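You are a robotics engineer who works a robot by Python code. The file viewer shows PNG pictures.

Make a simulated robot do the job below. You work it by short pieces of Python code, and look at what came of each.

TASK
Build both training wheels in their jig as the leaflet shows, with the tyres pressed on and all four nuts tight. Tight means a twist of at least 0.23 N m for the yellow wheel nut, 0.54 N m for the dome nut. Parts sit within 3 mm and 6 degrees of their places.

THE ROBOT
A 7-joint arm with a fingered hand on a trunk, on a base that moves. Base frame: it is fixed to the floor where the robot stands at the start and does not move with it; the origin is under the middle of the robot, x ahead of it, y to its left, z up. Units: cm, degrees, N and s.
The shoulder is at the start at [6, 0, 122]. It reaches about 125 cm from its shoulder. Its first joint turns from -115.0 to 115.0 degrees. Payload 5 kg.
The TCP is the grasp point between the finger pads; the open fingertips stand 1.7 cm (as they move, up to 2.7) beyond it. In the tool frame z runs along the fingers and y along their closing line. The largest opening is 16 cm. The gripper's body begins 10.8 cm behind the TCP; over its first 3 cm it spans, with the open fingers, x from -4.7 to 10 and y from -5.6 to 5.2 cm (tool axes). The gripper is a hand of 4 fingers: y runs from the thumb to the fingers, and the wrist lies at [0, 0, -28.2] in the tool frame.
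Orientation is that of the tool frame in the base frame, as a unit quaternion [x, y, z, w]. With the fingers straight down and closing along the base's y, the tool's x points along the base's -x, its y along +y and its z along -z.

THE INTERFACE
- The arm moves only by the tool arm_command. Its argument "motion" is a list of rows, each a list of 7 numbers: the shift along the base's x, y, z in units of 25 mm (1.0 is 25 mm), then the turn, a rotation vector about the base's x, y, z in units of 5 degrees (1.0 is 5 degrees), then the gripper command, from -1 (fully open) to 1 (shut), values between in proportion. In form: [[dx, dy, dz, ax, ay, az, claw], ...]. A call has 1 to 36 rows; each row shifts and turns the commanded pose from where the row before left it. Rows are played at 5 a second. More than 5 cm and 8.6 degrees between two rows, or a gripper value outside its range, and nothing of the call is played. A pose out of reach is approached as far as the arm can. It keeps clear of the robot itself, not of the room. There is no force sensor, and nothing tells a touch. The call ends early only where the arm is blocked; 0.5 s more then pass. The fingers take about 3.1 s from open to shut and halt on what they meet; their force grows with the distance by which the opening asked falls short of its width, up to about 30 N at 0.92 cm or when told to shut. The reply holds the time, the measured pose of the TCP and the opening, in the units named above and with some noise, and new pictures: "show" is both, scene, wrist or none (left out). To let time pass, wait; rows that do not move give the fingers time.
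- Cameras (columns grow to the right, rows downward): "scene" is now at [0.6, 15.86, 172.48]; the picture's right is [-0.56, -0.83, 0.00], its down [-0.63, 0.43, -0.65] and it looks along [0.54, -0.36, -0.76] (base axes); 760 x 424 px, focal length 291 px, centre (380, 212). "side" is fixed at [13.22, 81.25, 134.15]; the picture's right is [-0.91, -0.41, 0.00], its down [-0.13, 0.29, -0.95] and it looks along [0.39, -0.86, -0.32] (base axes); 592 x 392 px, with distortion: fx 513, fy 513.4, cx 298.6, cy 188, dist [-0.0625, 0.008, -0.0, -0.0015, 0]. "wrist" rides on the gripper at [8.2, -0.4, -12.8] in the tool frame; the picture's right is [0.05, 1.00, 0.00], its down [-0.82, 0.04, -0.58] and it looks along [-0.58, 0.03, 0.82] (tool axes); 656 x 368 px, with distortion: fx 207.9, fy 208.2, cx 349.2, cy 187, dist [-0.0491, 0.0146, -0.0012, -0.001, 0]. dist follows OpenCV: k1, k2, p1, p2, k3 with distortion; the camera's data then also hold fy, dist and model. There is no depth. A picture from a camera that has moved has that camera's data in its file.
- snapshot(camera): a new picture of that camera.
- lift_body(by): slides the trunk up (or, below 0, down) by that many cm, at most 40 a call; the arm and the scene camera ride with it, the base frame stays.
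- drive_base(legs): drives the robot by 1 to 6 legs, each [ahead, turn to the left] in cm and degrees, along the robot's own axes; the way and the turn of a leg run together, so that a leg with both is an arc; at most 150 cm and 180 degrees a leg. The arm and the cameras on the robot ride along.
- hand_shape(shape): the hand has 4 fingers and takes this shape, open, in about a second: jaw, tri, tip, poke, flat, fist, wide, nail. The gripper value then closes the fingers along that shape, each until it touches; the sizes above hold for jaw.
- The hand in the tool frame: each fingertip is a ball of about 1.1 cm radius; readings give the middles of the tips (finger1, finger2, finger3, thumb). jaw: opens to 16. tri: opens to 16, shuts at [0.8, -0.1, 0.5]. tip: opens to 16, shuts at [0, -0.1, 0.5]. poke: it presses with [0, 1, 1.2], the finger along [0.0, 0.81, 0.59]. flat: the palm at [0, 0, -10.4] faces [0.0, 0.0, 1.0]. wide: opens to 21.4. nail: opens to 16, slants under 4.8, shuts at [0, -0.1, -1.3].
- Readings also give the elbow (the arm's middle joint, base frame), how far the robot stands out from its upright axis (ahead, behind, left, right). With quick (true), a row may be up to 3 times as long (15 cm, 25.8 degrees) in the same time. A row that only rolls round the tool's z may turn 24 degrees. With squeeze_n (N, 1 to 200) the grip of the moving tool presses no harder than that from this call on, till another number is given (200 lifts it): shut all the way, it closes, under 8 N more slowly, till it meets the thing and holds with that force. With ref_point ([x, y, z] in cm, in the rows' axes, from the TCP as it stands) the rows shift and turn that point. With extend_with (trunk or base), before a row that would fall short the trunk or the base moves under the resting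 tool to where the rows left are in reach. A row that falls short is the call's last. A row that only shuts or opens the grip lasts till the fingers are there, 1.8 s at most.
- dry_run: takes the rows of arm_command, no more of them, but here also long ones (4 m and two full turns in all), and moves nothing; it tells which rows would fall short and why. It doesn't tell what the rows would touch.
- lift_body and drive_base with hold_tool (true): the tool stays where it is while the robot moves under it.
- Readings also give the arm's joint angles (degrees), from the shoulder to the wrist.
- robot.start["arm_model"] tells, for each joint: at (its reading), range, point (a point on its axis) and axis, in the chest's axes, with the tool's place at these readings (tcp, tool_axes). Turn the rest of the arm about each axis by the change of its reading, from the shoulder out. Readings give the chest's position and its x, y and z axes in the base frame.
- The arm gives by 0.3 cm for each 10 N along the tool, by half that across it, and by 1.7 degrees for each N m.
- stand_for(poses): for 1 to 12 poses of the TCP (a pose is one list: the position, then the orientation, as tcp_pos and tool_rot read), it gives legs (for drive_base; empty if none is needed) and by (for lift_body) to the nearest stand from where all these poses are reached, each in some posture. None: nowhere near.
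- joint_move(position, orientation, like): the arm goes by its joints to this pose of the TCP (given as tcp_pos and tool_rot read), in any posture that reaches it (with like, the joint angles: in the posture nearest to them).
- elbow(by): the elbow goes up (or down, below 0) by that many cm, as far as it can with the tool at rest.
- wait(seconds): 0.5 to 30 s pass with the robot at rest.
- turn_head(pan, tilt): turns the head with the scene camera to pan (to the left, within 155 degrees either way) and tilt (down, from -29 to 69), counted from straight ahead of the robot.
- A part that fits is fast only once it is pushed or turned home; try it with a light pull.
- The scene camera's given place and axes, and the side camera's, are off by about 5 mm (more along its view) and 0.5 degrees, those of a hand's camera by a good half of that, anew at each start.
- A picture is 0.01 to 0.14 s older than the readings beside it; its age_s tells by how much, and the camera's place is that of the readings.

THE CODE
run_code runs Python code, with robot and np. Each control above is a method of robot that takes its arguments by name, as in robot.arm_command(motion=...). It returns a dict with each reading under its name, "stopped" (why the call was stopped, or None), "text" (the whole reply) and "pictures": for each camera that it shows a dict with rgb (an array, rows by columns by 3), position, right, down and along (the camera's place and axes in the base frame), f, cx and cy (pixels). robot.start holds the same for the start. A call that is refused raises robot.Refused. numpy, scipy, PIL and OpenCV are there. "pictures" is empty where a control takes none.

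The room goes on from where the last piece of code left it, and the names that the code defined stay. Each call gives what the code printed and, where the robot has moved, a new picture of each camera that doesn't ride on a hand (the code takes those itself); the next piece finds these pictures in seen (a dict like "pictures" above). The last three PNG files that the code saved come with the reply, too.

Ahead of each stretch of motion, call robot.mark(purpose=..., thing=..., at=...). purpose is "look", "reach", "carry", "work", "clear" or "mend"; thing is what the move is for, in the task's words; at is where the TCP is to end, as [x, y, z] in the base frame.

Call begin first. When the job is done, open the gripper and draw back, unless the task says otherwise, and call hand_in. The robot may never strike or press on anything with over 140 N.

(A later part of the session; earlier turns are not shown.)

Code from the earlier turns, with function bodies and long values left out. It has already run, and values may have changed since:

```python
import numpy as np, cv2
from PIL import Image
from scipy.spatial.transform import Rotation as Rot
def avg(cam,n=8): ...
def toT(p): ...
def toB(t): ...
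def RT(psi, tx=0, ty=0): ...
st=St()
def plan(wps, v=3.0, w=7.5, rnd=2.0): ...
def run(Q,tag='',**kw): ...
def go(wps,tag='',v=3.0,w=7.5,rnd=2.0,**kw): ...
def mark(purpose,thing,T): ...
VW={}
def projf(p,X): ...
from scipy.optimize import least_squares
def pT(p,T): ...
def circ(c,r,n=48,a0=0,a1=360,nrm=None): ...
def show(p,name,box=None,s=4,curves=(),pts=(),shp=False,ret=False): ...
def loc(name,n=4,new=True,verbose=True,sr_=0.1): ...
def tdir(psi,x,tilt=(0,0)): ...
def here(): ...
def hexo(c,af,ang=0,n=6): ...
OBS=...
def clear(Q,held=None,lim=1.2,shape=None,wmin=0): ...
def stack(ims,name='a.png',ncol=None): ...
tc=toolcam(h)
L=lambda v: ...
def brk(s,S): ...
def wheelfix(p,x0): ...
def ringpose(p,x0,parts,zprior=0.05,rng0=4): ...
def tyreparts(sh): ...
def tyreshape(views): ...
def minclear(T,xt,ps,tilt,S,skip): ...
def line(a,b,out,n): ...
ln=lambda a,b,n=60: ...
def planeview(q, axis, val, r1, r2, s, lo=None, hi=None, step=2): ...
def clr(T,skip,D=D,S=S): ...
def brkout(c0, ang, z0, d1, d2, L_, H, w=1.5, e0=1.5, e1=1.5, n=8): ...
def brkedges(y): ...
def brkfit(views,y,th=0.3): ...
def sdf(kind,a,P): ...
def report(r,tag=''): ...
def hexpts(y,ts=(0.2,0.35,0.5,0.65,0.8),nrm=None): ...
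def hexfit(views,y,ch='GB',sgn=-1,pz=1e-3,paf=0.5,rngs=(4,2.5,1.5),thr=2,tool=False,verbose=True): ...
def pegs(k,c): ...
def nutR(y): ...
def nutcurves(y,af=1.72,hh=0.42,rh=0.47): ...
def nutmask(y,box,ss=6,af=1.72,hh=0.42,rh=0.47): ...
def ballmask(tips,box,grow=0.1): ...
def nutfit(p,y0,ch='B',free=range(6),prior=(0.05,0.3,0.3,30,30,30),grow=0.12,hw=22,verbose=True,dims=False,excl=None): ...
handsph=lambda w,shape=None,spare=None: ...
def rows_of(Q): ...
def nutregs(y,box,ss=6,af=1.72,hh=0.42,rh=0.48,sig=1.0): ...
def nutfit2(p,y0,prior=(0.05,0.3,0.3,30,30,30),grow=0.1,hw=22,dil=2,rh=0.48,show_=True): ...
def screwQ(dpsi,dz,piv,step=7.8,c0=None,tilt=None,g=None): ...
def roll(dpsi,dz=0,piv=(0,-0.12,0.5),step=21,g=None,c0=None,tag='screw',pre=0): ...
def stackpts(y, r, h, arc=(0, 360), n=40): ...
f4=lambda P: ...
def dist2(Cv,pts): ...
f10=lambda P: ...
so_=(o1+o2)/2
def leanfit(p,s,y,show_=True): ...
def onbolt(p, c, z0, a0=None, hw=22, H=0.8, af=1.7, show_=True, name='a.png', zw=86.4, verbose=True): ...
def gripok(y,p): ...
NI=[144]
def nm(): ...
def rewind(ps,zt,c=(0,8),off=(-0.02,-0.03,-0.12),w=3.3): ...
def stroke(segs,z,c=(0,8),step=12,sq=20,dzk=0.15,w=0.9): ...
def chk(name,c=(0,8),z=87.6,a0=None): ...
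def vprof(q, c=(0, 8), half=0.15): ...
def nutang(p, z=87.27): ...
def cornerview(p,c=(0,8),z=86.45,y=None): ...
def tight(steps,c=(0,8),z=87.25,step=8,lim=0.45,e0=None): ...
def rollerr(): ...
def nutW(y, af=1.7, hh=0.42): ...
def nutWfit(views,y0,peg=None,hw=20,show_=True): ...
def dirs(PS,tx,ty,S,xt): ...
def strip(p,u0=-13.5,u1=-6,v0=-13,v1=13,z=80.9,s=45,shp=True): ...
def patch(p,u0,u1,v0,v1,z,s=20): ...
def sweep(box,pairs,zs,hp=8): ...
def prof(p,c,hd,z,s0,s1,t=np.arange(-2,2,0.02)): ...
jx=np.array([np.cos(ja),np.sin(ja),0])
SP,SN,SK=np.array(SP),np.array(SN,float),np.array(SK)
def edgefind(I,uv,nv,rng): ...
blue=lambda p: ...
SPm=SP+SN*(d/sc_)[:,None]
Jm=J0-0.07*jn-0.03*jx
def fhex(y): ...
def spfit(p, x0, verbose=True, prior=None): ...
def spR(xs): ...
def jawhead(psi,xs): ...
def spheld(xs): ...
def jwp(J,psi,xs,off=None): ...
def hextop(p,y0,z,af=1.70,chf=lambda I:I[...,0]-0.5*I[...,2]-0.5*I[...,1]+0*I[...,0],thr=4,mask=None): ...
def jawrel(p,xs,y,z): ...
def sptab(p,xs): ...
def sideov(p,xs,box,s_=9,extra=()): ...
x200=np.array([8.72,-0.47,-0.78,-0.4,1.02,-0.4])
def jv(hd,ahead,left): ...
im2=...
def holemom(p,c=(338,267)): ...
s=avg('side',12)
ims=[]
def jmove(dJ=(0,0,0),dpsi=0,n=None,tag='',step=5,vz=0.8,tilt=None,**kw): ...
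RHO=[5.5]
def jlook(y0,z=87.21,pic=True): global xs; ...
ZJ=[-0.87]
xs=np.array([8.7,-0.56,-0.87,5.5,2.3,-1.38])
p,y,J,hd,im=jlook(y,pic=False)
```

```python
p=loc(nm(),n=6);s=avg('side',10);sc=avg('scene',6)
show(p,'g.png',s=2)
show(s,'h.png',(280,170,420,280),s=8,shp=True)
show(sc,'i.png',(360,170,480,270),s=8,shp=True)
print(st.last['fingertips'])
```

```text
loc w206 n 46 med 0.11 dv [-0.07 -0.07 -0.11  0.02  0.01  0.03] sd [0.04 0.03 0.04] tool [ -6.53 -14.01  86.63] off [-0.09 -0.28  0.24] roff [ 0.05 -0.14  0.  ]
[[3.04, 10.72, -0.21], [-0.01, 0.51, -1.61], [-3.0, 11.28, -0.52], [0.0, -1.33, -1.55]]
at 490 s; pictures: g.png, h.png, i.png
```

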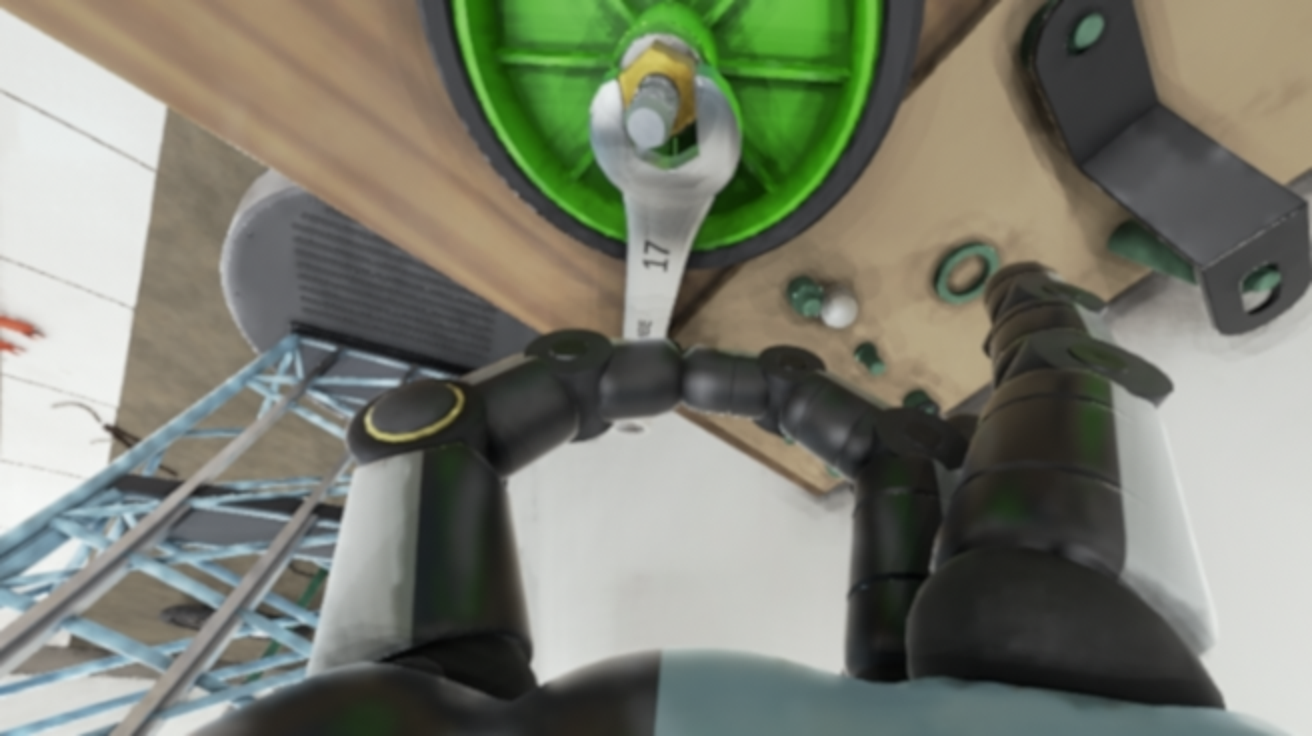

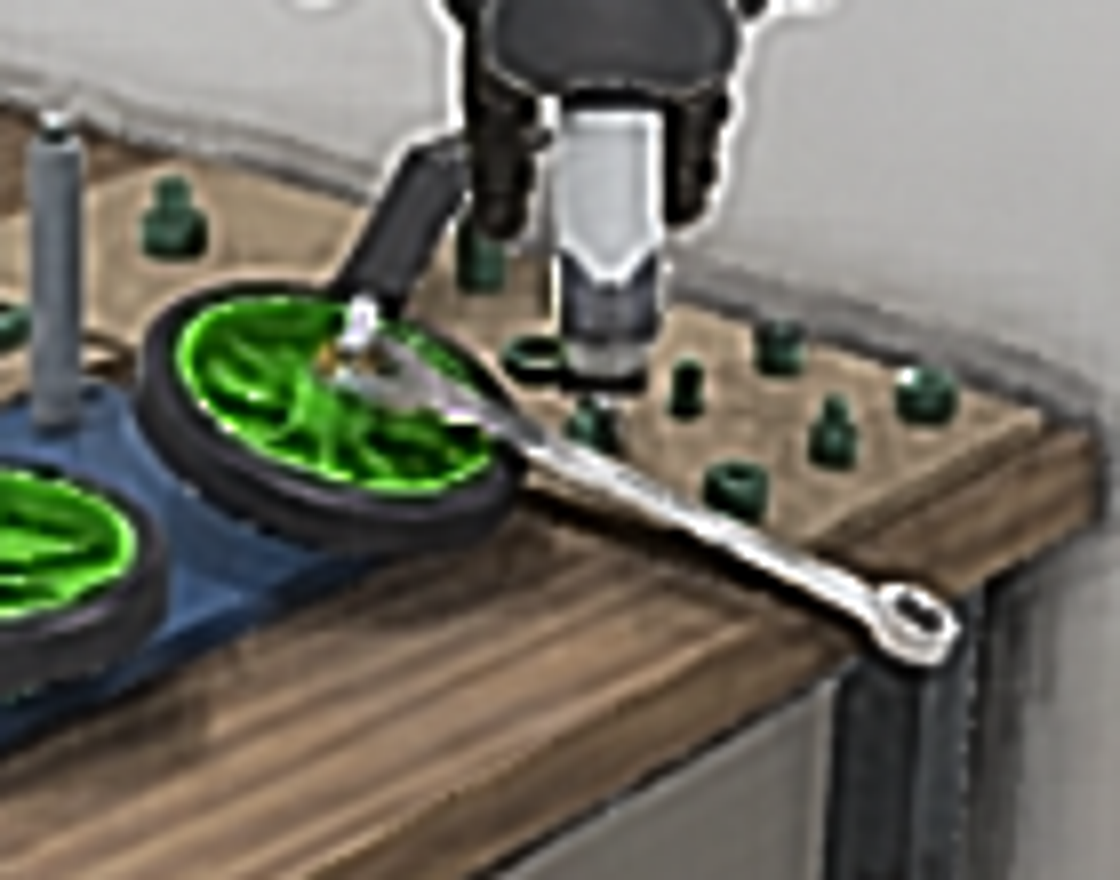

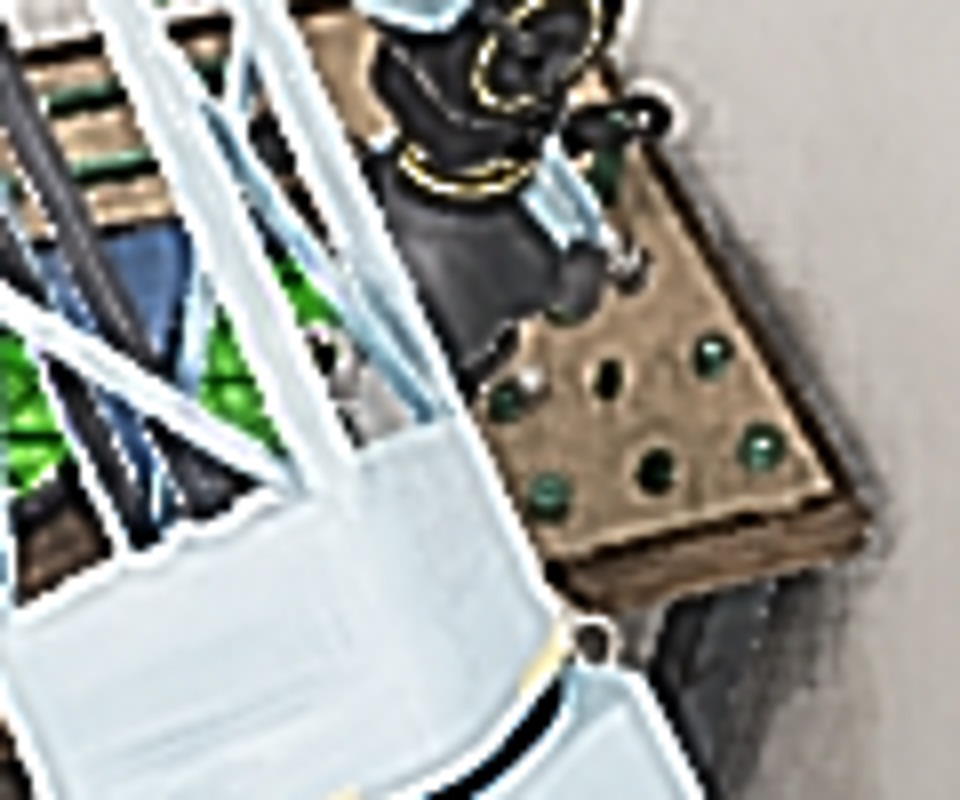

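```python
p=L('w206')
# pose in the table frame: J, turn vector from the pose as it first lay
def sp3(y,P): return y[:3]+Rot.from_rotvec(y[3:],degrees=True).apply(np.array(P,float)-Jm)
ring=np.array([-9.92,9.38,81.25]);apex=Jm-0.98*jx;t17=np.array([-10.05,-5.1,80.83])
f2=lambda q:(np.array(q)+0.5)/2-0.5;f8=lambda q:(np.array(q)+0.5)/8-0.5+[280,170]
def f(y):
    return np.r_[(pT(p,sp3(y,[ring]))[0]-f2((631,428))),pT(p,sp3(y,[apex]))[0]-f2((673,169)),pT(p,sp3(y,[t17]))[0]-f2((656,258)),pT(s,sp3(y,[ring]))[0]+so_-f8((917,610)),0.3*(pT(s,sp3(y,[Jm]))[0]+so_-f8((385,360))),0.2*Rot.from_rotvec(y[3:],degrees=True).apply([1,0,0])[2]*57]
R0_=Rot.from_rotvec([0,0,130],degrees=True)*Rot.from_rotvec([-20,0,0],degrees=True)
so=least_squares(f,np.r_[-1.5,-9.5,86.5,R0_.as_rotvec(degrees=True)]);ysp=so.x;print(ysp,so.fun.round(1))
def spinfo(y):
    R=Rot.from_rotvec(y[3:],degrees=True);a=R.apply([-0.007,-1,-0.013]);n=R.apply([0,0,1]);print('axis to head',a,'heading %.1f pitch %.1f'%(np.degrees(np.arctan2(a[1],a[0])),np.degrees(np.arcsin(a[2]))),'roll %.1f'%np.degrees(np.arcsin(R.apply([1,0,0])[2])))
    for v in(-6,-4,-2,0,2,4,6,8,9.4): print(v,sp3(y,[[-10.04+0.007*v,v,80.66+0.013*(v-1)]])[0])
spinfo(ysp)
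T=sp3(ysp,SPm)
show(p,'g.png',(270,0,400,230),s=4.5,shp=True,curves=[T])
show(s,'h.png',(280,170,420,280),s=8,shp=True,curves=[pT(s,T)+so_,pT(s,np.array([[-13.4,v,80.0] for v in np.arange(-34,0,1.)]))+so_,pT(s,np.array([[-12,v,81.0] for v in np.arange(-32.6,-15.4,1.)]+[[u,-15.5,81.0] for u in np.arange(-12,0,1.)]))+so_])
```

```text
[ -1.77  -8.91  87.36 -14.39 -26.74 120.2 ] [-0.2 -0.2 -0.3  0.4  0.5 -0.6  0.3 -0.6 -0.3 -0.5  0. ]
axis to head [0.77 0.48 0.41] heading 32.0 pitch 24.2 roll 0.2
-6 [ -4.08 -10.63  85.77]
-4 [ -5.63 -11.6   84.95]
-2 [ -7.18 -12.56  84.12]
0 [ -8.72 -13.53  83.3 ]
2 [-10.27 -14.5   82.48]
4 [-11.82 -15.46  81.66]
6 [-13.36 -16.43  80.84]
8 [-14.91 -17.4   80.02]
9.4 [-15.99 -18.07  79.45]
at 490 s; pictures: g.png, h.png
```

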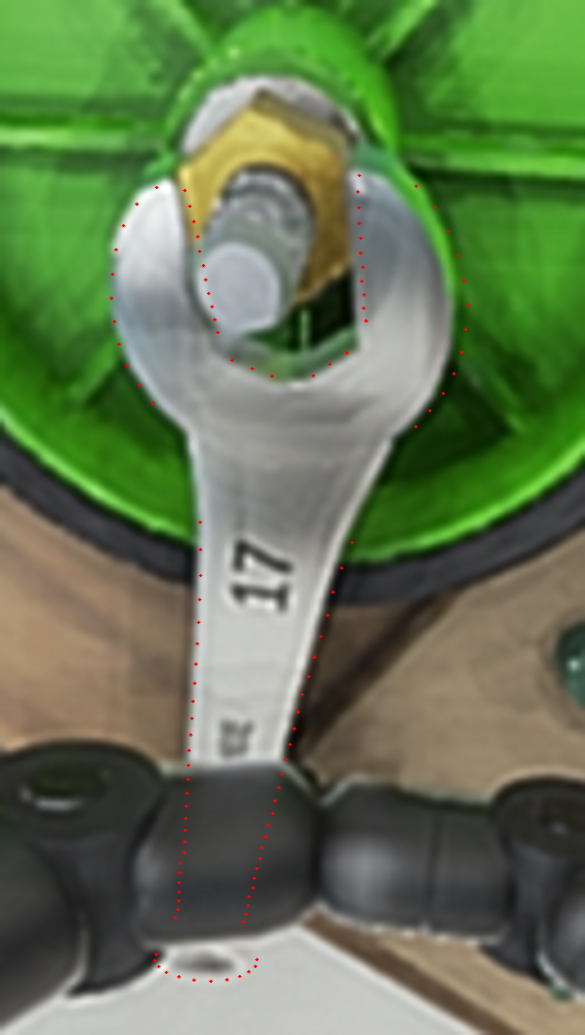

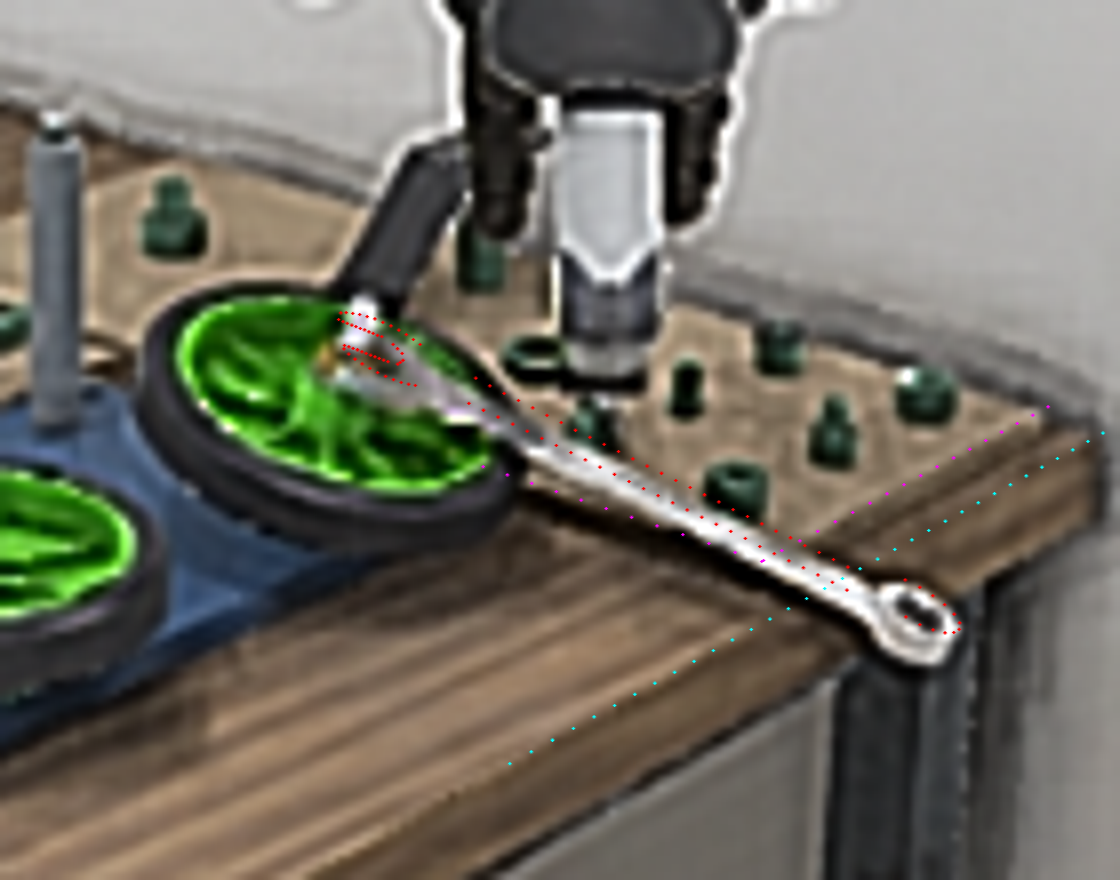

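```python
def sptfit(p,y,extra=None,vmax=99,rngs=(6,3,2)):
    I=blue(p);y=np.array(y,float);sel=SPm[:,1]<vmax;sel&=SK!=4
    for rng in rngs:
        P=sp3(y,SPm);N=Rot.from_rotvec(y[3:],degrees=True).apply(SN);uv=pT(p,P);dn=pT(p,P+0.05*N)-uv;nv=dn/np.linalg.norm(dn,axis=1)[:,None]
        d,ok=edgefind(I,uv,nv,rng);E=uv+nv*d[:,None];ok&=sel
        def f(y):
            r=((pT(p,sp3(y,SPm))-E)*nv).sum(1)[ok]/0.4
            return np.r_[np.sign(r)*np.sqrt(np.log1p(r*r)),extra(y)]
        so=least_squares(f,y);y=so.x
    print('n',ok.sum(),'extra',extra(y).round(1),'sd',np.sqrt(np.diag(np.linalg.inv(so.jac.T@so.jac))));return y
def ex(y):
    return np.r_[(pT(p,sp3(y,[ring]))[0]-f2((631,428)))/0.7,(pT(s,sp3(y,[ring]))[0]+so_-f8((917,610)))/0.6,(pT(s,sp3(y,[[-9.9,-9.0,80.8]]))[0]+so_-f8((395,372)))/2,Rot.from_rotvec(y[3:],degrees=True).apply([1,0,0])[2]*57/5]
y1=ysp.copy();y1[2]-=0.7
ysp=sptfit(p,y1,ex,vmax=-1.5);print(ysp);spinfo(ysp)
T=sp3(ysp,SPm)
show(p,'g.png',(270,0,400,230),s=4.5,shp=True,curves=[T])
show(s,'h.png',(280,170,420,280),s=8,shp=True,curves=[pT(s,T)+so_])
yl,axl=leanfit(p,s,[-0.7,-8.3,85.75,6,-14],show_=False)
```

```text
n 61 extra [-0.8 -0.4  1.5  0.4 -0.5 -0.6 -0.7] sd [0.01 0.01 0.04 0.95 0.62 0.21]
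[ -1.88  -8.89  86.97 -18.01 -23.76 119.66]
axis to head [0.78 0.49 0.4 ] heading 32.2 pitch 23.6 roll -3.4
-6 [ -4.19 -10.65  85.42]
-4 [ -5.74 -11.63  84.62]
-2 [ -7.3  -12.6   83.82]
0 [ -8.85 -13.58  83.02]
2 [-10.4  -14.55  82.22]
4 [-11.95 -15.53  81.42]
6 [-13.5  -16.5   80.62]
8 [-15.05 -17.48  79.82]
9.4 [-16.14 -18.16  79.26]
  rim [ -1.    -8.1   86.02   1.75 -17.71] lean 17.8 n [np.int64(45), np.int64(60)] 95 head [ 0.02 -8.   82.83] nut [-1.46 -8.15 87.44]
at 490 s; pictures: g.png, h.png
```

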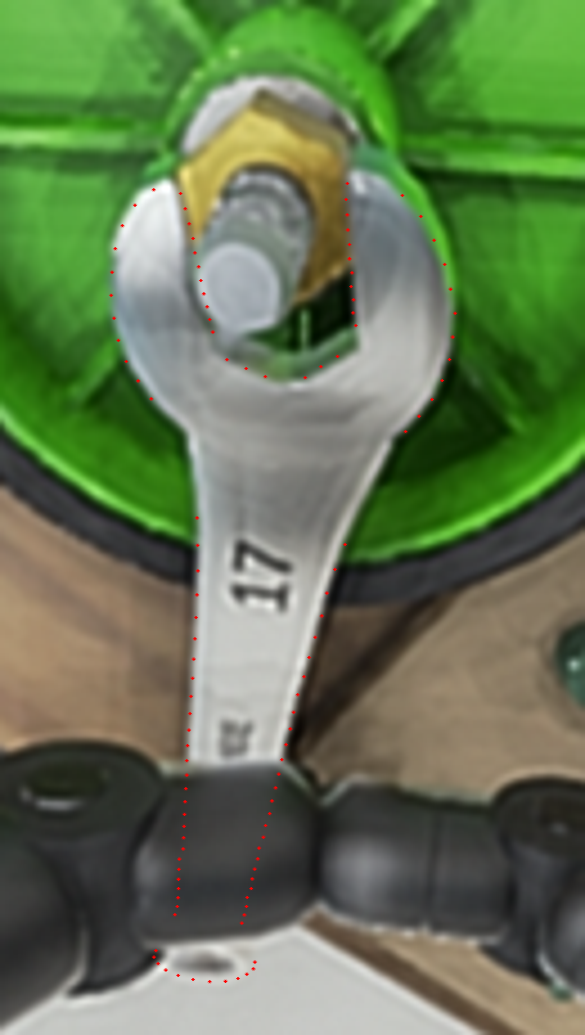

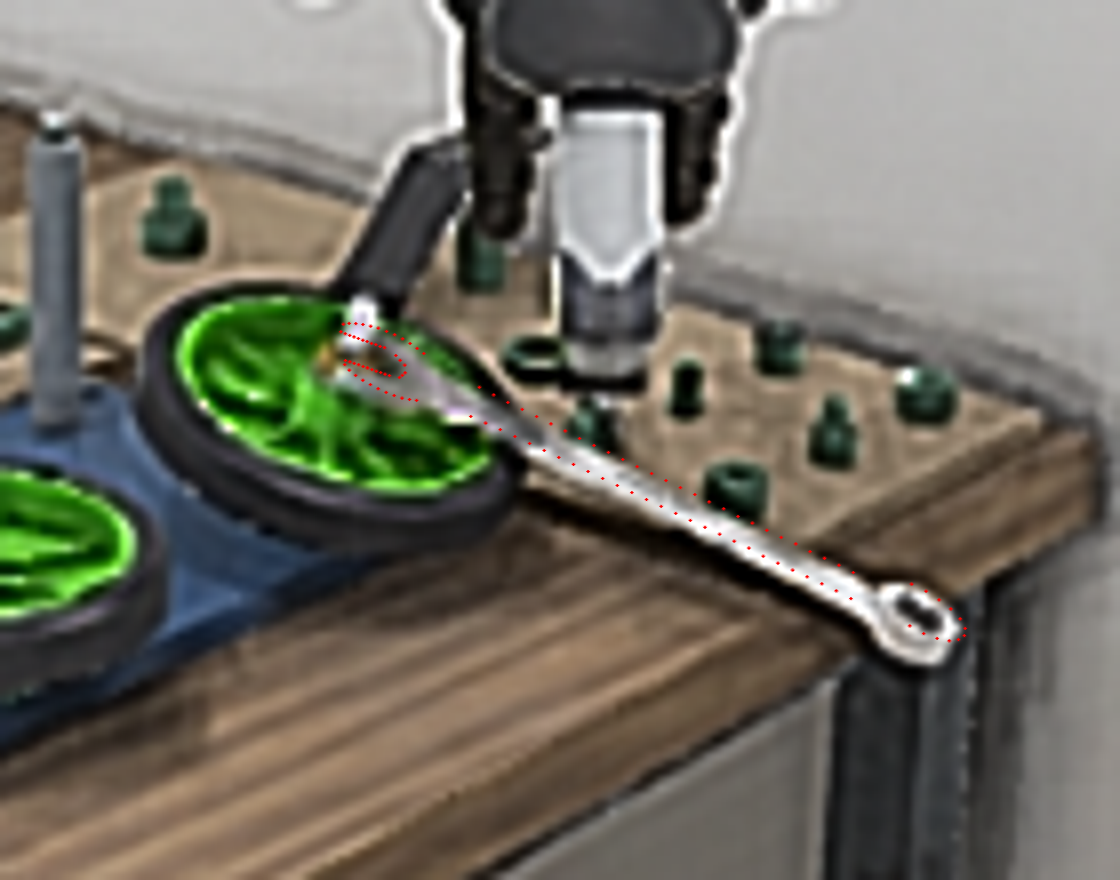

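```python
def toPTT(Rt,psi0):
    # rotation (columns: tool axes in the table frame) -> psi, tx, ty
    f=lambda q:(np.array([tdir(q[0],e,q[1:]) for e in np.eye(3)]).T-Rt).ravel()
    return least_squares(f,[psi0,0,0]).x
def grippose(y,vs,sgn,psi0,depth=0.28,slope=4.5,ymid=-0.1):
    # sgn=+1: tool x toward the open end
    R=Rot.from_rotvec(y[3:],degrees=True);a=R.apply([-0.007,-1,-0.013]);a/=np.linalg.norm(a);n=R.apply([0,0,1]);n-=a*(n@a);n/=np.linalg.norm(n)
    X=sgn*a;Z=-n;Y=np.cross(Z,X);Rt=np.c_[X,Y,Z]@Rot.from_rotvec([-slope,0,0],degrees=True).as_matrix()
    q=toPTT(Rt,psi0);c=sp3(y,[[-10.04+0.007*vs,vs,80.89+0.013*vs-depth]])[0]
    return c-tdir(q[0],(0,ymid,0.5),q[1:]),q,n
Tg,qg,ng=grippose(ysp,1.0,-1,32);print(Tg,qg,ng)
Rl=Rot.from_rotvec([yl[3],yl[4],0],degrees=True)
def tyre_d(P):
    d=Rl.inv().apply(P-yl[:3]);r=np.hypot(d[:,0],d[:,1]);return np.hypot(np.maximum(r-5.9,0),np.maximum(np.abs(d[:,2]+1.2)-0.8,0))-0.4
for vs in(0,0.5,1.0,1.5):
    Tg,qg,ng=grippose(ysp,vs,-1,32)
    for w in(1.8,3.0):
        S=handsph(w,'jaw');P=toT(toB(Tg)+RT(*qg).apply(S[:,:3]))
        print(vs,w,'tyre %.2f'%(tyre_d(P)-S[:,3]).min(),{k:round(float((sdf(*OBS[k],P)-S[:,3]).min()),2) for k in('table','boardR','pegIR','pegIRp','pegDR','wall')})
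print(st.last['elbow'],toT(np.array(st.last['elbow'])),st.last['joint angles'])
```

```text
[ -9.83 -14.09  83.05] [ 32.38  -0.96 -23.59] [-0.37 -0.16  0.91]
0 1.8 tyre 0.07 {'table': 0.51, 'boardR': 0.83, 'pegIR': 1.12, 'pegIRp': 1.36, 'pegDR': 3.11, 'wall': 9.57}
0 3.0 tyre 0.24 {'table': 0.52, 'boardR': 0.82, 'pegIR': 0.93, 'pegIRp': 1.24, 'pegDR': 2.78, 'wall': 9.57}
0.5 1.8 tyre 0.49 {'table': 0.31, 'boardR': 0.63, 'pegIR': 0.71, 'pegIRp': 0.95, 'pegDR': 3.31, 'wall': 9.32}
0.5 3.0 tyre 0.65 {'table': 0.32, 'boardR': 0.62, 'pegIR': 0.49, 'pegIRp': 0.78, 'pegDR': 2.99, 'wall': 9.32}
1.0 1.8 tyre 0.94 {'table': 0.11, 'boardR': 0.43, 'pegIR': 0.32, 'pegIRp': 0.54, 'pegDR': 3.54, 'wall': 9.08}
1.0 3.0 tyre 1.09 {'table': 0.12, 'boardR': 0.42, 'pegIR': 0.08, 'pegIRp': 0.33, 'pegDR': 3.24, 'wall': 9.08}
1.5 1.8 tyre 1.41 {'table': -0.09, 'boardR': 0.23, 'pegIR': -0.03, 'pegIRp': 0.18, 'pegDR': 3.81, 'wall': 8.84}
1.5 3.0 tyre 1.55 {'table': -0.05, 'boardR': 0.22, 'pegIR': -0.31, 'pegIRp': -0.08, 'pegDR': 3.52, 'wall': 8.84}
[46.78, -2.11, 150.96] [-18.37  14.84 150.96] [-1.3, 50.8, -44.4, 123.9, 70.3, 30.7, -26.2]
at 490 s; pictures: none, as the robot has not moved
```

```python
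Tg,qg,ng=grippose(ysp,0.7,-1,32)
mark('mend','spanner',Tg)
OBS['whlR']=('cyl',[-0.7,-8.1,6.5,87.9]);OBS['boltR']=('cyl',[-1.8,-8.2,0.9,89.3]);OBS['table']=('box',[-13.4,40,-34,34,70,80.15])
go([(here()+[-1.5,0,7.0],None,None,(0,0))],'up',v=2.5)
r=robot.hand_shape(shape='jaw');st.shape='jaw';st.g=-1;st.last=r
hov=Tg+ng*3.6-[0,0,0.15]
Q=plan([((-10,-13.5,93.5),-50,5.0,(0,-8)),(hov+ng*3.5,15,3.1,(qg[1],-20)),(hov,qg[0],3.0,qg[1:])],v=2.0,w=8)
print(len(Q));clear(Q,lim=1.5);print(robot.dry_run(motion=rows_of(Q))['text'])
run(Q[:17],'turn');print(toT(np.array(st.last['elbow'])),Q[16])
```

```text
up t 491.6 T [ -8.04 -13.7   93.52] err [-0.1   0.03  0.13] rot [-0.25 -0.27  0.09] w 0.0 j7 -20.5 
24
  clear: {}
every row is in reach
fingertips at the last pose, as now bent (base frame): [[39.8, -24.0, 84.9], [42.7, -23.9, 85.8], [45.1, -22.7, 87.3], [46.7, -40.4, 85.8]]
turn t 496.6 T [-11.24 -14.48  91.57] err [-0.03 -0.12  0.23] rot [-0.29 -0.1   0.37] w 3.98 j7 -133.1 
[-32.4  -10.22 162.71] [-11.21 -14.36  91.34 -14.81  -0.52 -14.5    0.5 ]
at 497 s; pictures: scene, side
```

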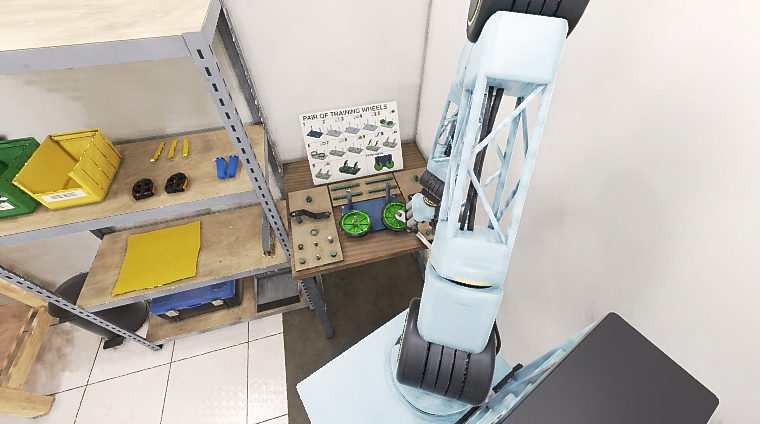

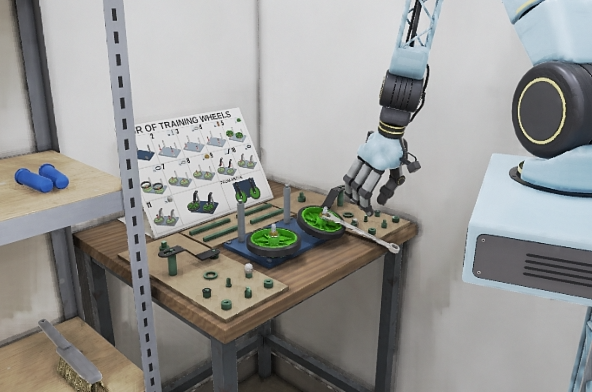

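```python
run(Q[17:20],'turn');e=toT(np.array(st.last['elbow']));print(e,Q[19],st.last['joint angles'])
if e[1]>-18:
    run(Q[20:],'hover');e=toT(np.array(st.last['elbow']));print(e,st.last['joint angles'])
p=loc(nm(),n=6)
show(p,'g.png',(170,0,530,330),s=3,curves=[sp3(ysp,SPm)])
```

```text
turn t 498.0 T [-11.88 -14.86  90.01] err [-0.05 -0.02  0.31] rot [ 0.12 -0.1   0.03] w 3.4 j7 -134.6 
  ELBOW [-35.71 -19.75 160.5 ]
[-35.71 -19.75 160.5 ] [-11.83 -14.84  89.7    8.62  -0.84 -18.86   0.58] [69.1, 35.5, 23.5, 138.2, 3.2, -5.2, -134.6]
 loc w207 n 166 med 0.12 dv [ 0.07  0.07  0.06  0.02 -0.09  0.  ] sd [0.02 0.03 0.03] tool [-11.9  -14.97  90.05] off [-0.07 -0.13  0.35] roff [ 0.2  -0.04  0.16]
at 498 s; pictures: scene, side, g.png
```

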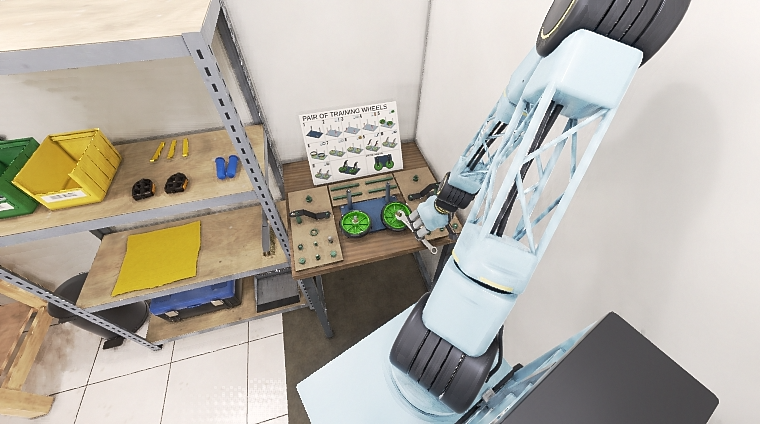

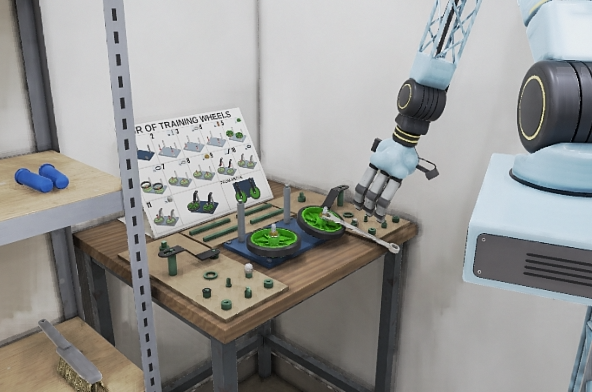

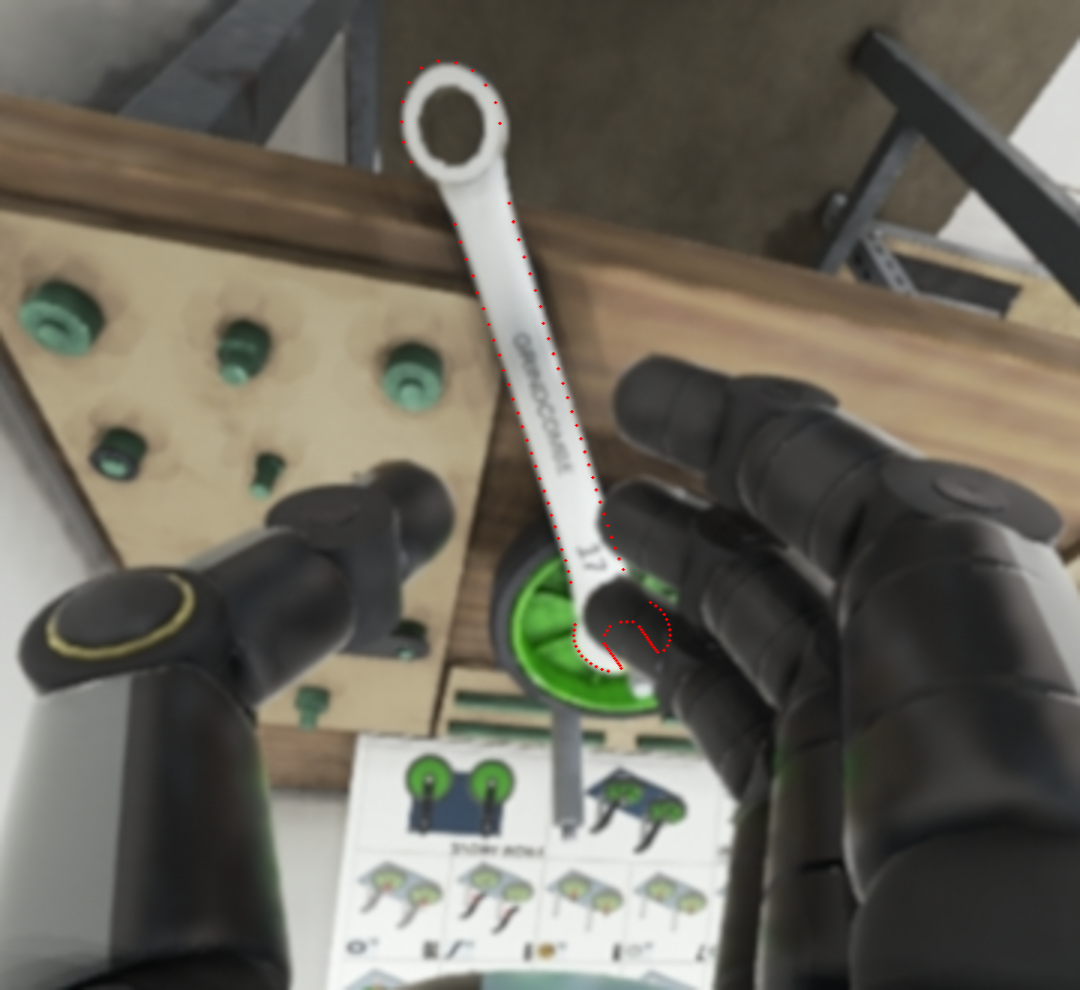

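```python
r=robot.elbow(by=3);st.last=r;e=toT(np.array(r['elbow']));print(e,r['joint angles'],r['stopped'],toT(np.array(r['tcp_pos'])))
if e[1]>-14:
    Q=plan([(hov+ng*1.6,qg[0]-5,3.0,(qg[1],-22.8)),(hov,qg[0],3.0,qg[1:])],v=1.5,w=7)
    run(Q,'hover');e=toT(np.array(st.last['elbow']));print(e,st.last['joint angles'])
    p=loc(nm(),n=6)
    show(p,'g.png',(170,0,530,330),s=3,curves=[sp3(ysp,SPm)])
```

```text
[-35.07 -18.18 161.18] [65.3, 34.6, 19.4, 138.2, -22.3, -5.6, -108.2] None [-11.86 -14.81  90.01]
at 499 s; pictures: scene, side
```

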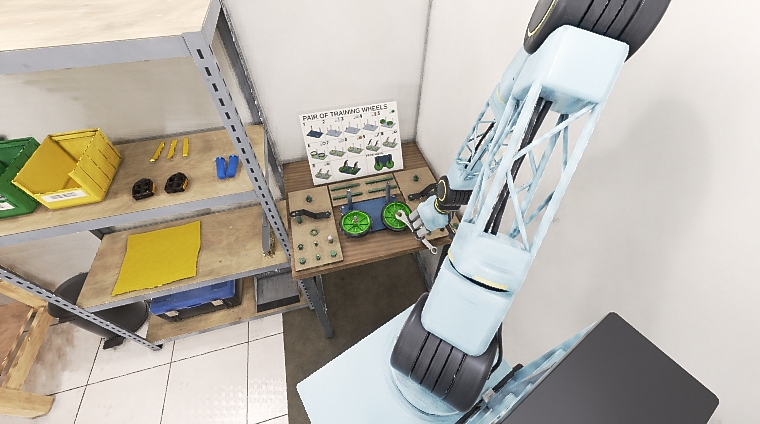

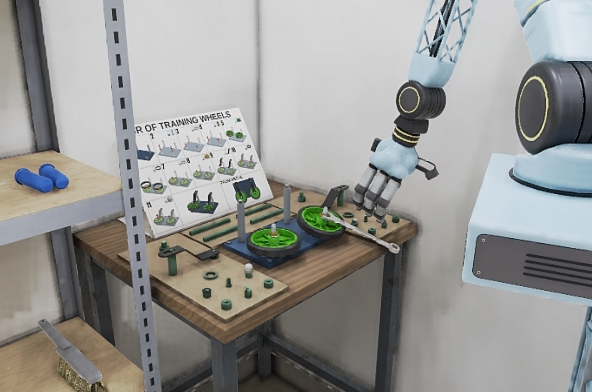

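```python
AM=robot.start['arm_model'];print(AM if len(str(AM))<2500 else str(AM)[:2500]);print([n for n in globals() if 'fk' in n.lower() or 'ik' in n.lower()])
```

```text
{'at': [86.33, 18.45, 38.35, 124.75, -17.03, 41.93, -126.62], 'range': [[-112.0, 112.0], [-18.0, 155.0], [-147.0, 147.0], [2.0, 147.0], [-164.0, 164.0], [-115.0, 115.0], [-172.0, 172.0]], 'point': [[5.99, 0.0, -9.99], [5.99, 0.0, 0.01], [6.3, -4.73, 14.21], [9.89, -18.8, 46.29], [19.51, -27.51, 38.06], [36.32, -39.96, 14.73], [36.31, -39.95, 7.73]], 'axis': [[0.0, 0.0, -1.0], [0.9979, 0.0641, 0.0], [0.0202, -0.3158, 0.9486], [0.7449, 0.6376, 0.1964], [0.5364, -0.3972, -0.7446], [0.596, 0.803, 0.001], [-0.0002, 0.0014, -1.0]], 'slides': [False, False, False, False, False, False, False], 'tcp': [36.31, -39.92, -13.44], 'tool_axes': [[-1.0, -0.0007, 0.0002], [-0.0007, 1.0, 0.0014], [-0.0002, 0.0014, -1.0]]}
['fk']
at 499 s; pictures: none, as the robot has not moved
```

```python
def FK(q,chest=None):
    chest=np.array(st.last['chest position']) if chest is None else chest;R=Rot.identity();t=np.zeros(3);pts=[]
    for i in range(7):
        pt=np.array(AM['point'][i]);pts.append(R.apply(pt)+t);Ri=Rot.from_rotvec(np.array(AM['axis'][i])/np.linalg.norm(AM['axis'][i])*np.radians(q[i]-AM['at'][i]))
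        t=t+R.apply(pt-Ri.apply(pt));R=R*Ri
    return R.apply(AM['tcp'])+t+chest,R*Rot.from_matrix(np.array(AM['tool_axes']).T),np.array(pts)+chest
q0=np.array(st.last['joint angles']);P,R,pts=FK(q0);print(P,st.last['tcp_pos'],toT(pts),toT(np.array(st.last['elbow'])))
def IKe(T,Rq,q0,ev=None,w=0.02):
    f=lambda q:np.r_[FK(q)[0]-toB(T),np.degrees((FK(q)[1]*Rq.inv()).as_rotvec()),(q-q0)*w*0.1,[] if ev is None else [toT(FK(q)[2][3])[1]-ev]]
    so=least_squares(f,q0);return so.x,toT(FK(so.x)[2])
for T_,nm_ in((hov,'hover'),(Tg,'grip')):
    q=q0.copy()
    for ev in(-24,-20,-16,-12,-8,-4):
        q,pts=IKe(T_,RT(*qg),q,ev);print(nm_,ev,q.round(0),'wrist',pts[5].round(1),'elbow',pts[3].round(1))
```

```text
[ 43.39 -32.14  90.03] [43.53, -32.29, 90.01] [[-57.79   3.98 111.98]
 [-57.79   3.98 121.98]
 [-51.96  -2.21 134.3 ]
 [-35.03 -18.13 160.75]
 [-28.09 -19.19 147.08]
 [-21.01 -16.58 116.67]
 [-18.79 -16.12 110.05]] [-35.07 -18.18 161.18]
hover -24 [ 71.  42.  21. 133. -82.  -9. -77.] wrist [-20.2 -20.9 112.1] elbow [-34.1 -24.  156.2]
hover -20 [ 62.  41.  11. 133. -84. -15. -73.] wrist [-20.2 -20.9 112.1] elbow [-31.2 -20.  157.1]
hover -16 [ 53.  40.   1. 133. -84. -21. -71.] wrist [-20.2 -20.9 112.1] elbow [-28.5 -16.  157.4]
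hover -12 [ 44.  40.  -9. 133. -83. -27. -69.] wrist [-20.2 -20.9 112.1] elbow [-25.9 -12.  157.2]
hover -8 [ 36.  42. -18. 133. -82. -34. -68.] wrist [-20.2 -20.9 112.1] elbow [-23.5  -8.  156.4]
hover -4 [ 28.  44. -27. 133. -81. -40. -66.] wrist [-20.2 -20.9 112.1] elbow [-21.1  -4.  155.2]
grip -24 [ 66.  46.  17. 131. -69. -10. -90.] wrist [-18.9 -20.4 109. ] elbow [-30.8 -24.  153.6]
grip -20 [ 58.  45.   9. 131. -75. -17. -81.] wrist [-18.9 -20.4 109. ] elbow [-28.  -20.  154.4]
grip -16 [ 50.  44.  -0. 131. -77. -22. -77.] wrist [-18.9 -20.4 109. ] elbow [-25.4 -16.  154.6]
grip -12 [ 42.  45.  -9. 131. -77. -28. -74.] wrist [-18.9 -20.4 109. ] elbow [-23.  -12.  154.3]
grip -8 [ 35.  46. -18. 131. -77. -34. -71.] wrist [-18.9 -20.4 109. ] elbow [-20.8  -8.  153.5]
grip -4 [ 27.  48. -26. 131. -77. -40. -69.] wrist [-18.9 -20.4 109. ] elbow [-18.7  -4.  152.3]
at 499 s; pictures: none, as the robot has not moved
```

```python
r=robot.elbow(by=3);st.last=r;e=toT(np.array(r['elbow']));print(e,r['joint angles'],r['stopped'],toT(np.array(r['tcp_pos'])));print(r['text'][:300])
q=np.array(r['joint angles'])
for ev in(-16,-12,-8,-4,0):
    q,pts=IKe(here(),st.R,q,ev);print(ev,q.round(0),'elbow',pts[3].round(1))
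```

```text
[-32.89 -14.76 161.53] [56.4, 33.3, 9.4, 138.2, -54.7, -9.2, -74.0] None [-11.86 -14.8   90.03]
t: 500.6
tcp_pos: [43.54, -32.28, 90.03]
tool_rot: [0.085, 0.983, -0.005, 0.165]
width: 3.4
shape: jaw
fingertips: [[2.92, 2.68, 0.59], [0.01, 2.74, 0.61], [-2.97, 2.61, 0.56], [-0.03, -2.94, 0.4]]
joint angles: [56.4, 33.3, 9.4, 138.2, -54.7, -9.2, -74.0]
elbow: [23.61, -25.56, 161.53]
out of reach
-16 [ 60.  34.  13. 138. -43.  -8. -86.] elbow [-33.4 -16.  160.9]
-12 [ 50.  33.   2. 138. -62. -12. -65.] elbow [-31.1 -12.  161.2]
-8 [ 40.  34.  -9. 138. -69. -18. -56.] elbow [-28.9  -8.  161.1]
-4 [ 30.  35. -19. 138. -73. -23. -50.] elbow [-26.7  -4.  160.5]
0 [ 22.  37. -29. 138. -74. -29. -47.] elbow [-24.7  -0.  159.4]
at 501 s; pictures: scene, side
```

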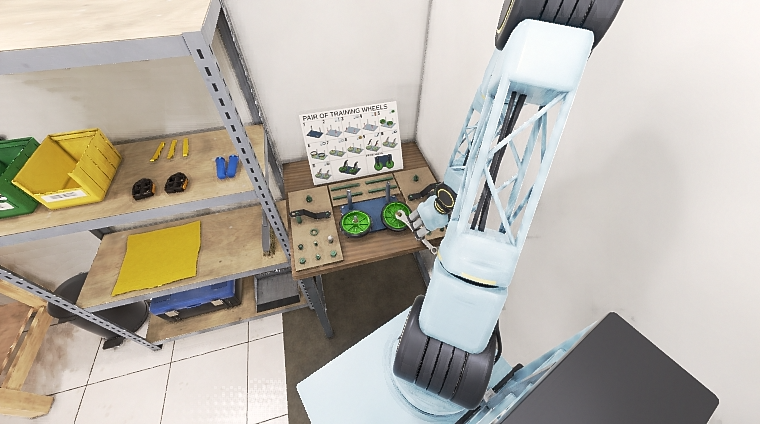

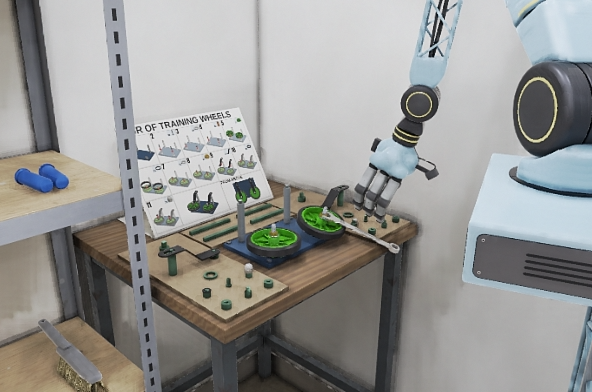

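```python
def simelbow(Q,q=None):
    q=np.array(st.last['joint angles']) if q is None else q;out=[]
    for row in Q:
        q,pts=IKe(row[:3],RT(*row[3:6]),q);out.append(pts[3][1])
    return np.round(out,1),q.round(0)
Q=plan([(hov+ng*1.6,qg[0]-5,3.0,(qg[1],-22.8)),(hov,qg[0],3.0,qg[1:])],v=1.5,w=7);pe=simelbow(Q);print(pe)
if pe[0].min()>-22:
    run(Q,'hover');e=toT(np.array(st.last['elbow']));print(e,st.last['joint angles'])
    p=loc(nm(),n=6)
    show(p,'g.png',(170,0,530,330),s=3,curves=[sp3(ysp,SPm)])
```

```text
(array([-14.9, -16.3, -18.6, -20.9, -22. , -22.5]), array([ 67.,  42.,  17., 133., -83., -11., -75.]))
at 501 s; pictures: none, as the robot has not moved
```

```python
run(Q[:3],'turn');e=toT(np.array(st.last['elbow']));print(e,st.last['joint angles'])
if e[1]>-20:
    run(Q[3:],'hover');e=toT(np.array(st.last['elbow']));print(e,st.last['joint angles'])
    p=loc(nm(),n=6)
    show(p,'g.png',(170,0,530,330),s=3,curves=[sp3(ysp,SPm)])
```

```text
turn t 501.7 T [-11.7  -14.73  88.64] err [-0.08  0.07  0.24] rot [ 0.12 -0.16  0.11] w 3.16 j7 -77.7 
  ELBOW [-33.58 -19.03 159.5 ]
[-33.58 -19.03 159.5 ] [63.6, 36.7, 14.4, 136.6, -67.3, -10.6, -77.7]
hover t 502.8 T [-11.   -14.39  86.59] err [-0.07  0.14  0.28] rot [ 0.19  0.22 -0.08] w 3.11 j7 -74.4 
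  ELBOW [-33.88 -23.52 156.61]
[-33.88 -23.52 156.61] [69.6, 41.7, 19.6, 133.5, -84.4, -9.4, -74.4]
 loc w208 n 89 med 0.18 dv [0.02 0.09 0.05 0.01 0.03 0.04] sd [0.02 0.03 0.03] tool [-10.9  -14.45  86.67] off [0.03 0.07 0.36] roff [ 0.15  0.32 -0.01]
at 503 s; pictures: scene, side, g.png
```

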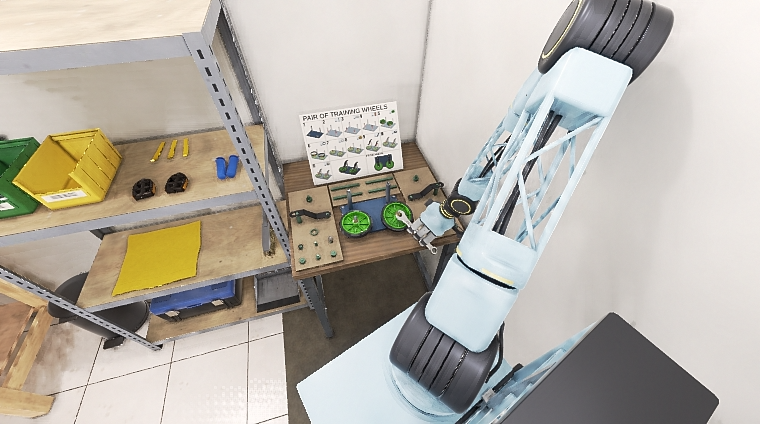

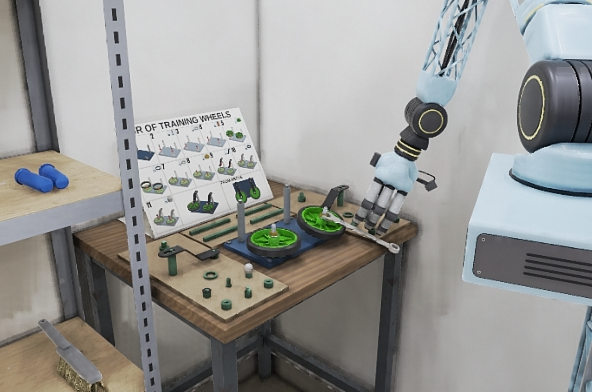

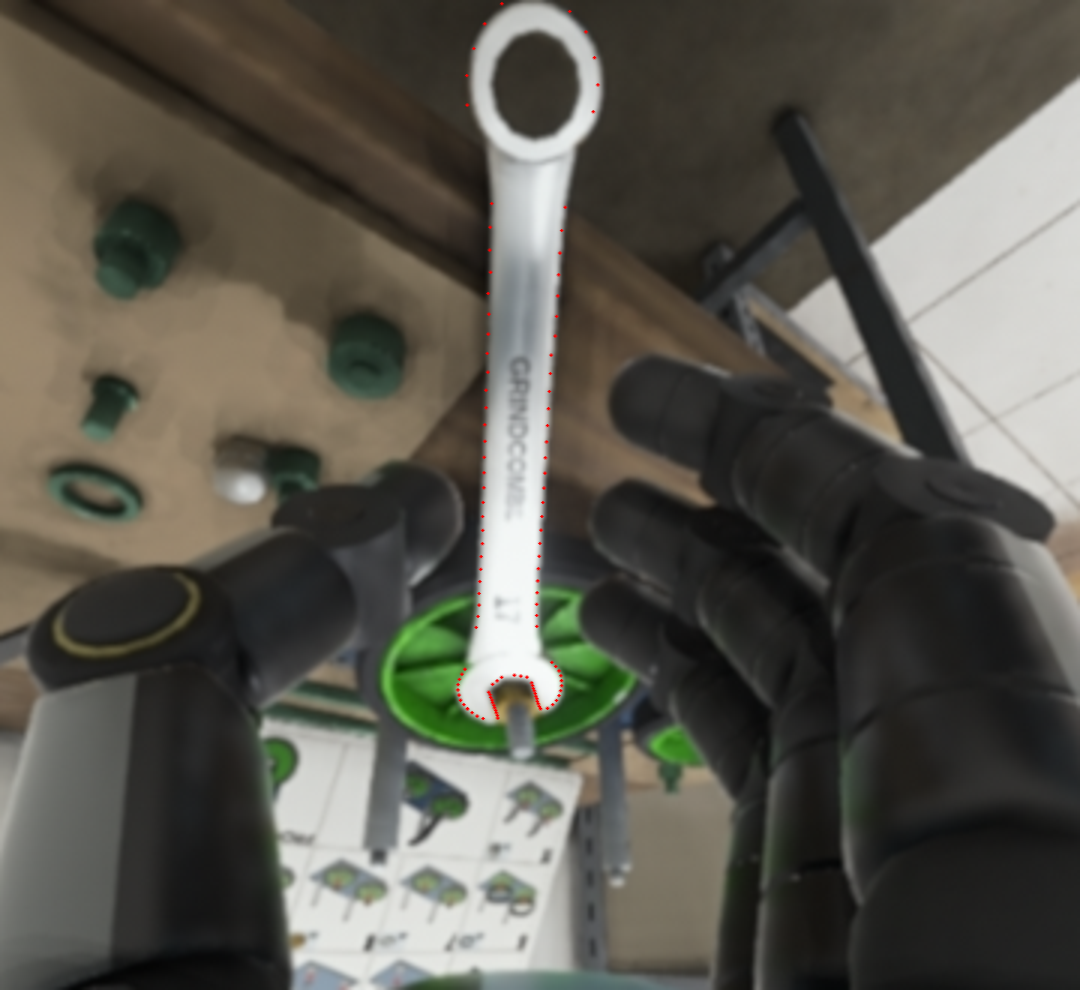

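```python
PVs=[L('w206'),L('w207'),L('w208')]
an=np.radians(np.arange(-50,231,14));RN=np.c_[np.cos(an),np.sin(an),0*an];an2=np.radians(np.arange(0,360,7.5));RN2=np.c_[np.cos(an2),np.sin(an2),0*an2]
base=SK!=4
def mdl(y):
    c=np.array([y[8],y[9],y[10]]);return np.vstack([SPm[base],c+y[6]*RN,c+y[7]*RN2]),np.vstack([SN[base],RN,-RN2])
y=np.r_[ysp,1.35,0.92,ring]
for rng in(3,2):
    D=[]
    for i,q in enumerate(PVs):
        M,N=mdl(y);P=sp3(y[:6],M);N=Rot.from_rotvec(y[3:6],degrees=True).apply(N);uv=pT(q,P);dn=pT(q,P+0.05*N)-uv;nv=dn/np.linalg.norm(dn,axis=1)[:,None]
        d,ok=edgefind(blue(q),uv,nv,rng);E=uv+nv*d[:,None]
        if i==0: ok&=M[:,1]<-1.5
        if i==1: ok&=M[:,1]>-3
        D.append((q,E,nv,ok))
    def f(y):
        P=sp3(y[:6],mdl(y)[0]);r=np.concatenate([((pT(q,P)-E)*nv).sum(1)[ok] for q,E,nv,ok in D])/0.4
        return np.r_[np.sign(r)*np.sqrt(np.log1p(r*r)),(y[8:]-ring)/0.03]
    so=least_squares(f,y);y=so.x
print(y,np.sqrt(np.diag(np.linalg.inv(so.jac.T@so.jac))));ysp=y[:6].copy();yring=y.copy();spinfo(ysp)
q,E,nv,ok=D[2];P=sp3(y[:6],mdl(y)[0]);r=((E-pT(q,P))*nv).sum(1)[-48:]*0.075;print(np.round(r,2))
F=np.exp(-12j*an2)@(-r)/24;print('12th harmonic amp %.3f corner angle %.1f'%(abs(F),-np.degrees(np.angle(F))/12));F=np.exp(-6j*an2)@(-r)/24;print('6th %.3f'%abs(F))
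show(q,'g.png',(315,0,385,70),s=12,shp=True,curves=[P])
Tg,qg,ng=grippose(ysp,0.7,-1,32);print(Tg,qg,ng,st.off)
```

```text
[ -1.87  -8.87  87.09 -18.04 -24.13 119.53   1.39   0.93  -9.91   9.32  81.28] [0.01 0.01 0.02 0.72 0.43 0.16 0.01 0.   0.01 0.01 0.03]
axis to head [0.78 0.49 0.4 ] heading 32.1 pitch 23.9 roll -3.2
-6 [ -4.18 -10.62  85.52]
-4 [ -5.73 -11.59  84.71]
-2 [ -7.28 -12.56  83.91]
0 [ -8.83 -13.53  83.1 ]
2 [-10.38 -14.51  82.29]
4 [-11.93 -15.48  81.48]
6 [-13.48 -16.45  80.67]
8 [-15.03 -17.42  79.86]
9.4 [-16.11 -18.1   79.29]
[-0.02 -0.01  0.01 -0.02 -0.02  0.    0.02 -0.01 -0.02 -0.01  0.01 -0.01 -0.02 -0.01  0.01  0.   -0.02  0.02  0.02  0.02 -0.   -0.01  0.02  0.01 -0.01  0.01
  0.01  0.01 -0.01 -0.   -0.    0.   -0.03 -0.01 -0.01 -0.01 -0.03 -0.    0.   -0.   -0.02  0.02  0.01 -0.02 -0.02 -0.    0.01 -0.01]
12th harmonic amp 0.014 corner angle -0.2
6th 0.000
[ -9.58 -13.9   83.24] [ 32.31  -1.1  -23.88] [-0.37 -0.17  0.91] [0.03 0.07 0.36]
at 503 s; pictures: g.png
```

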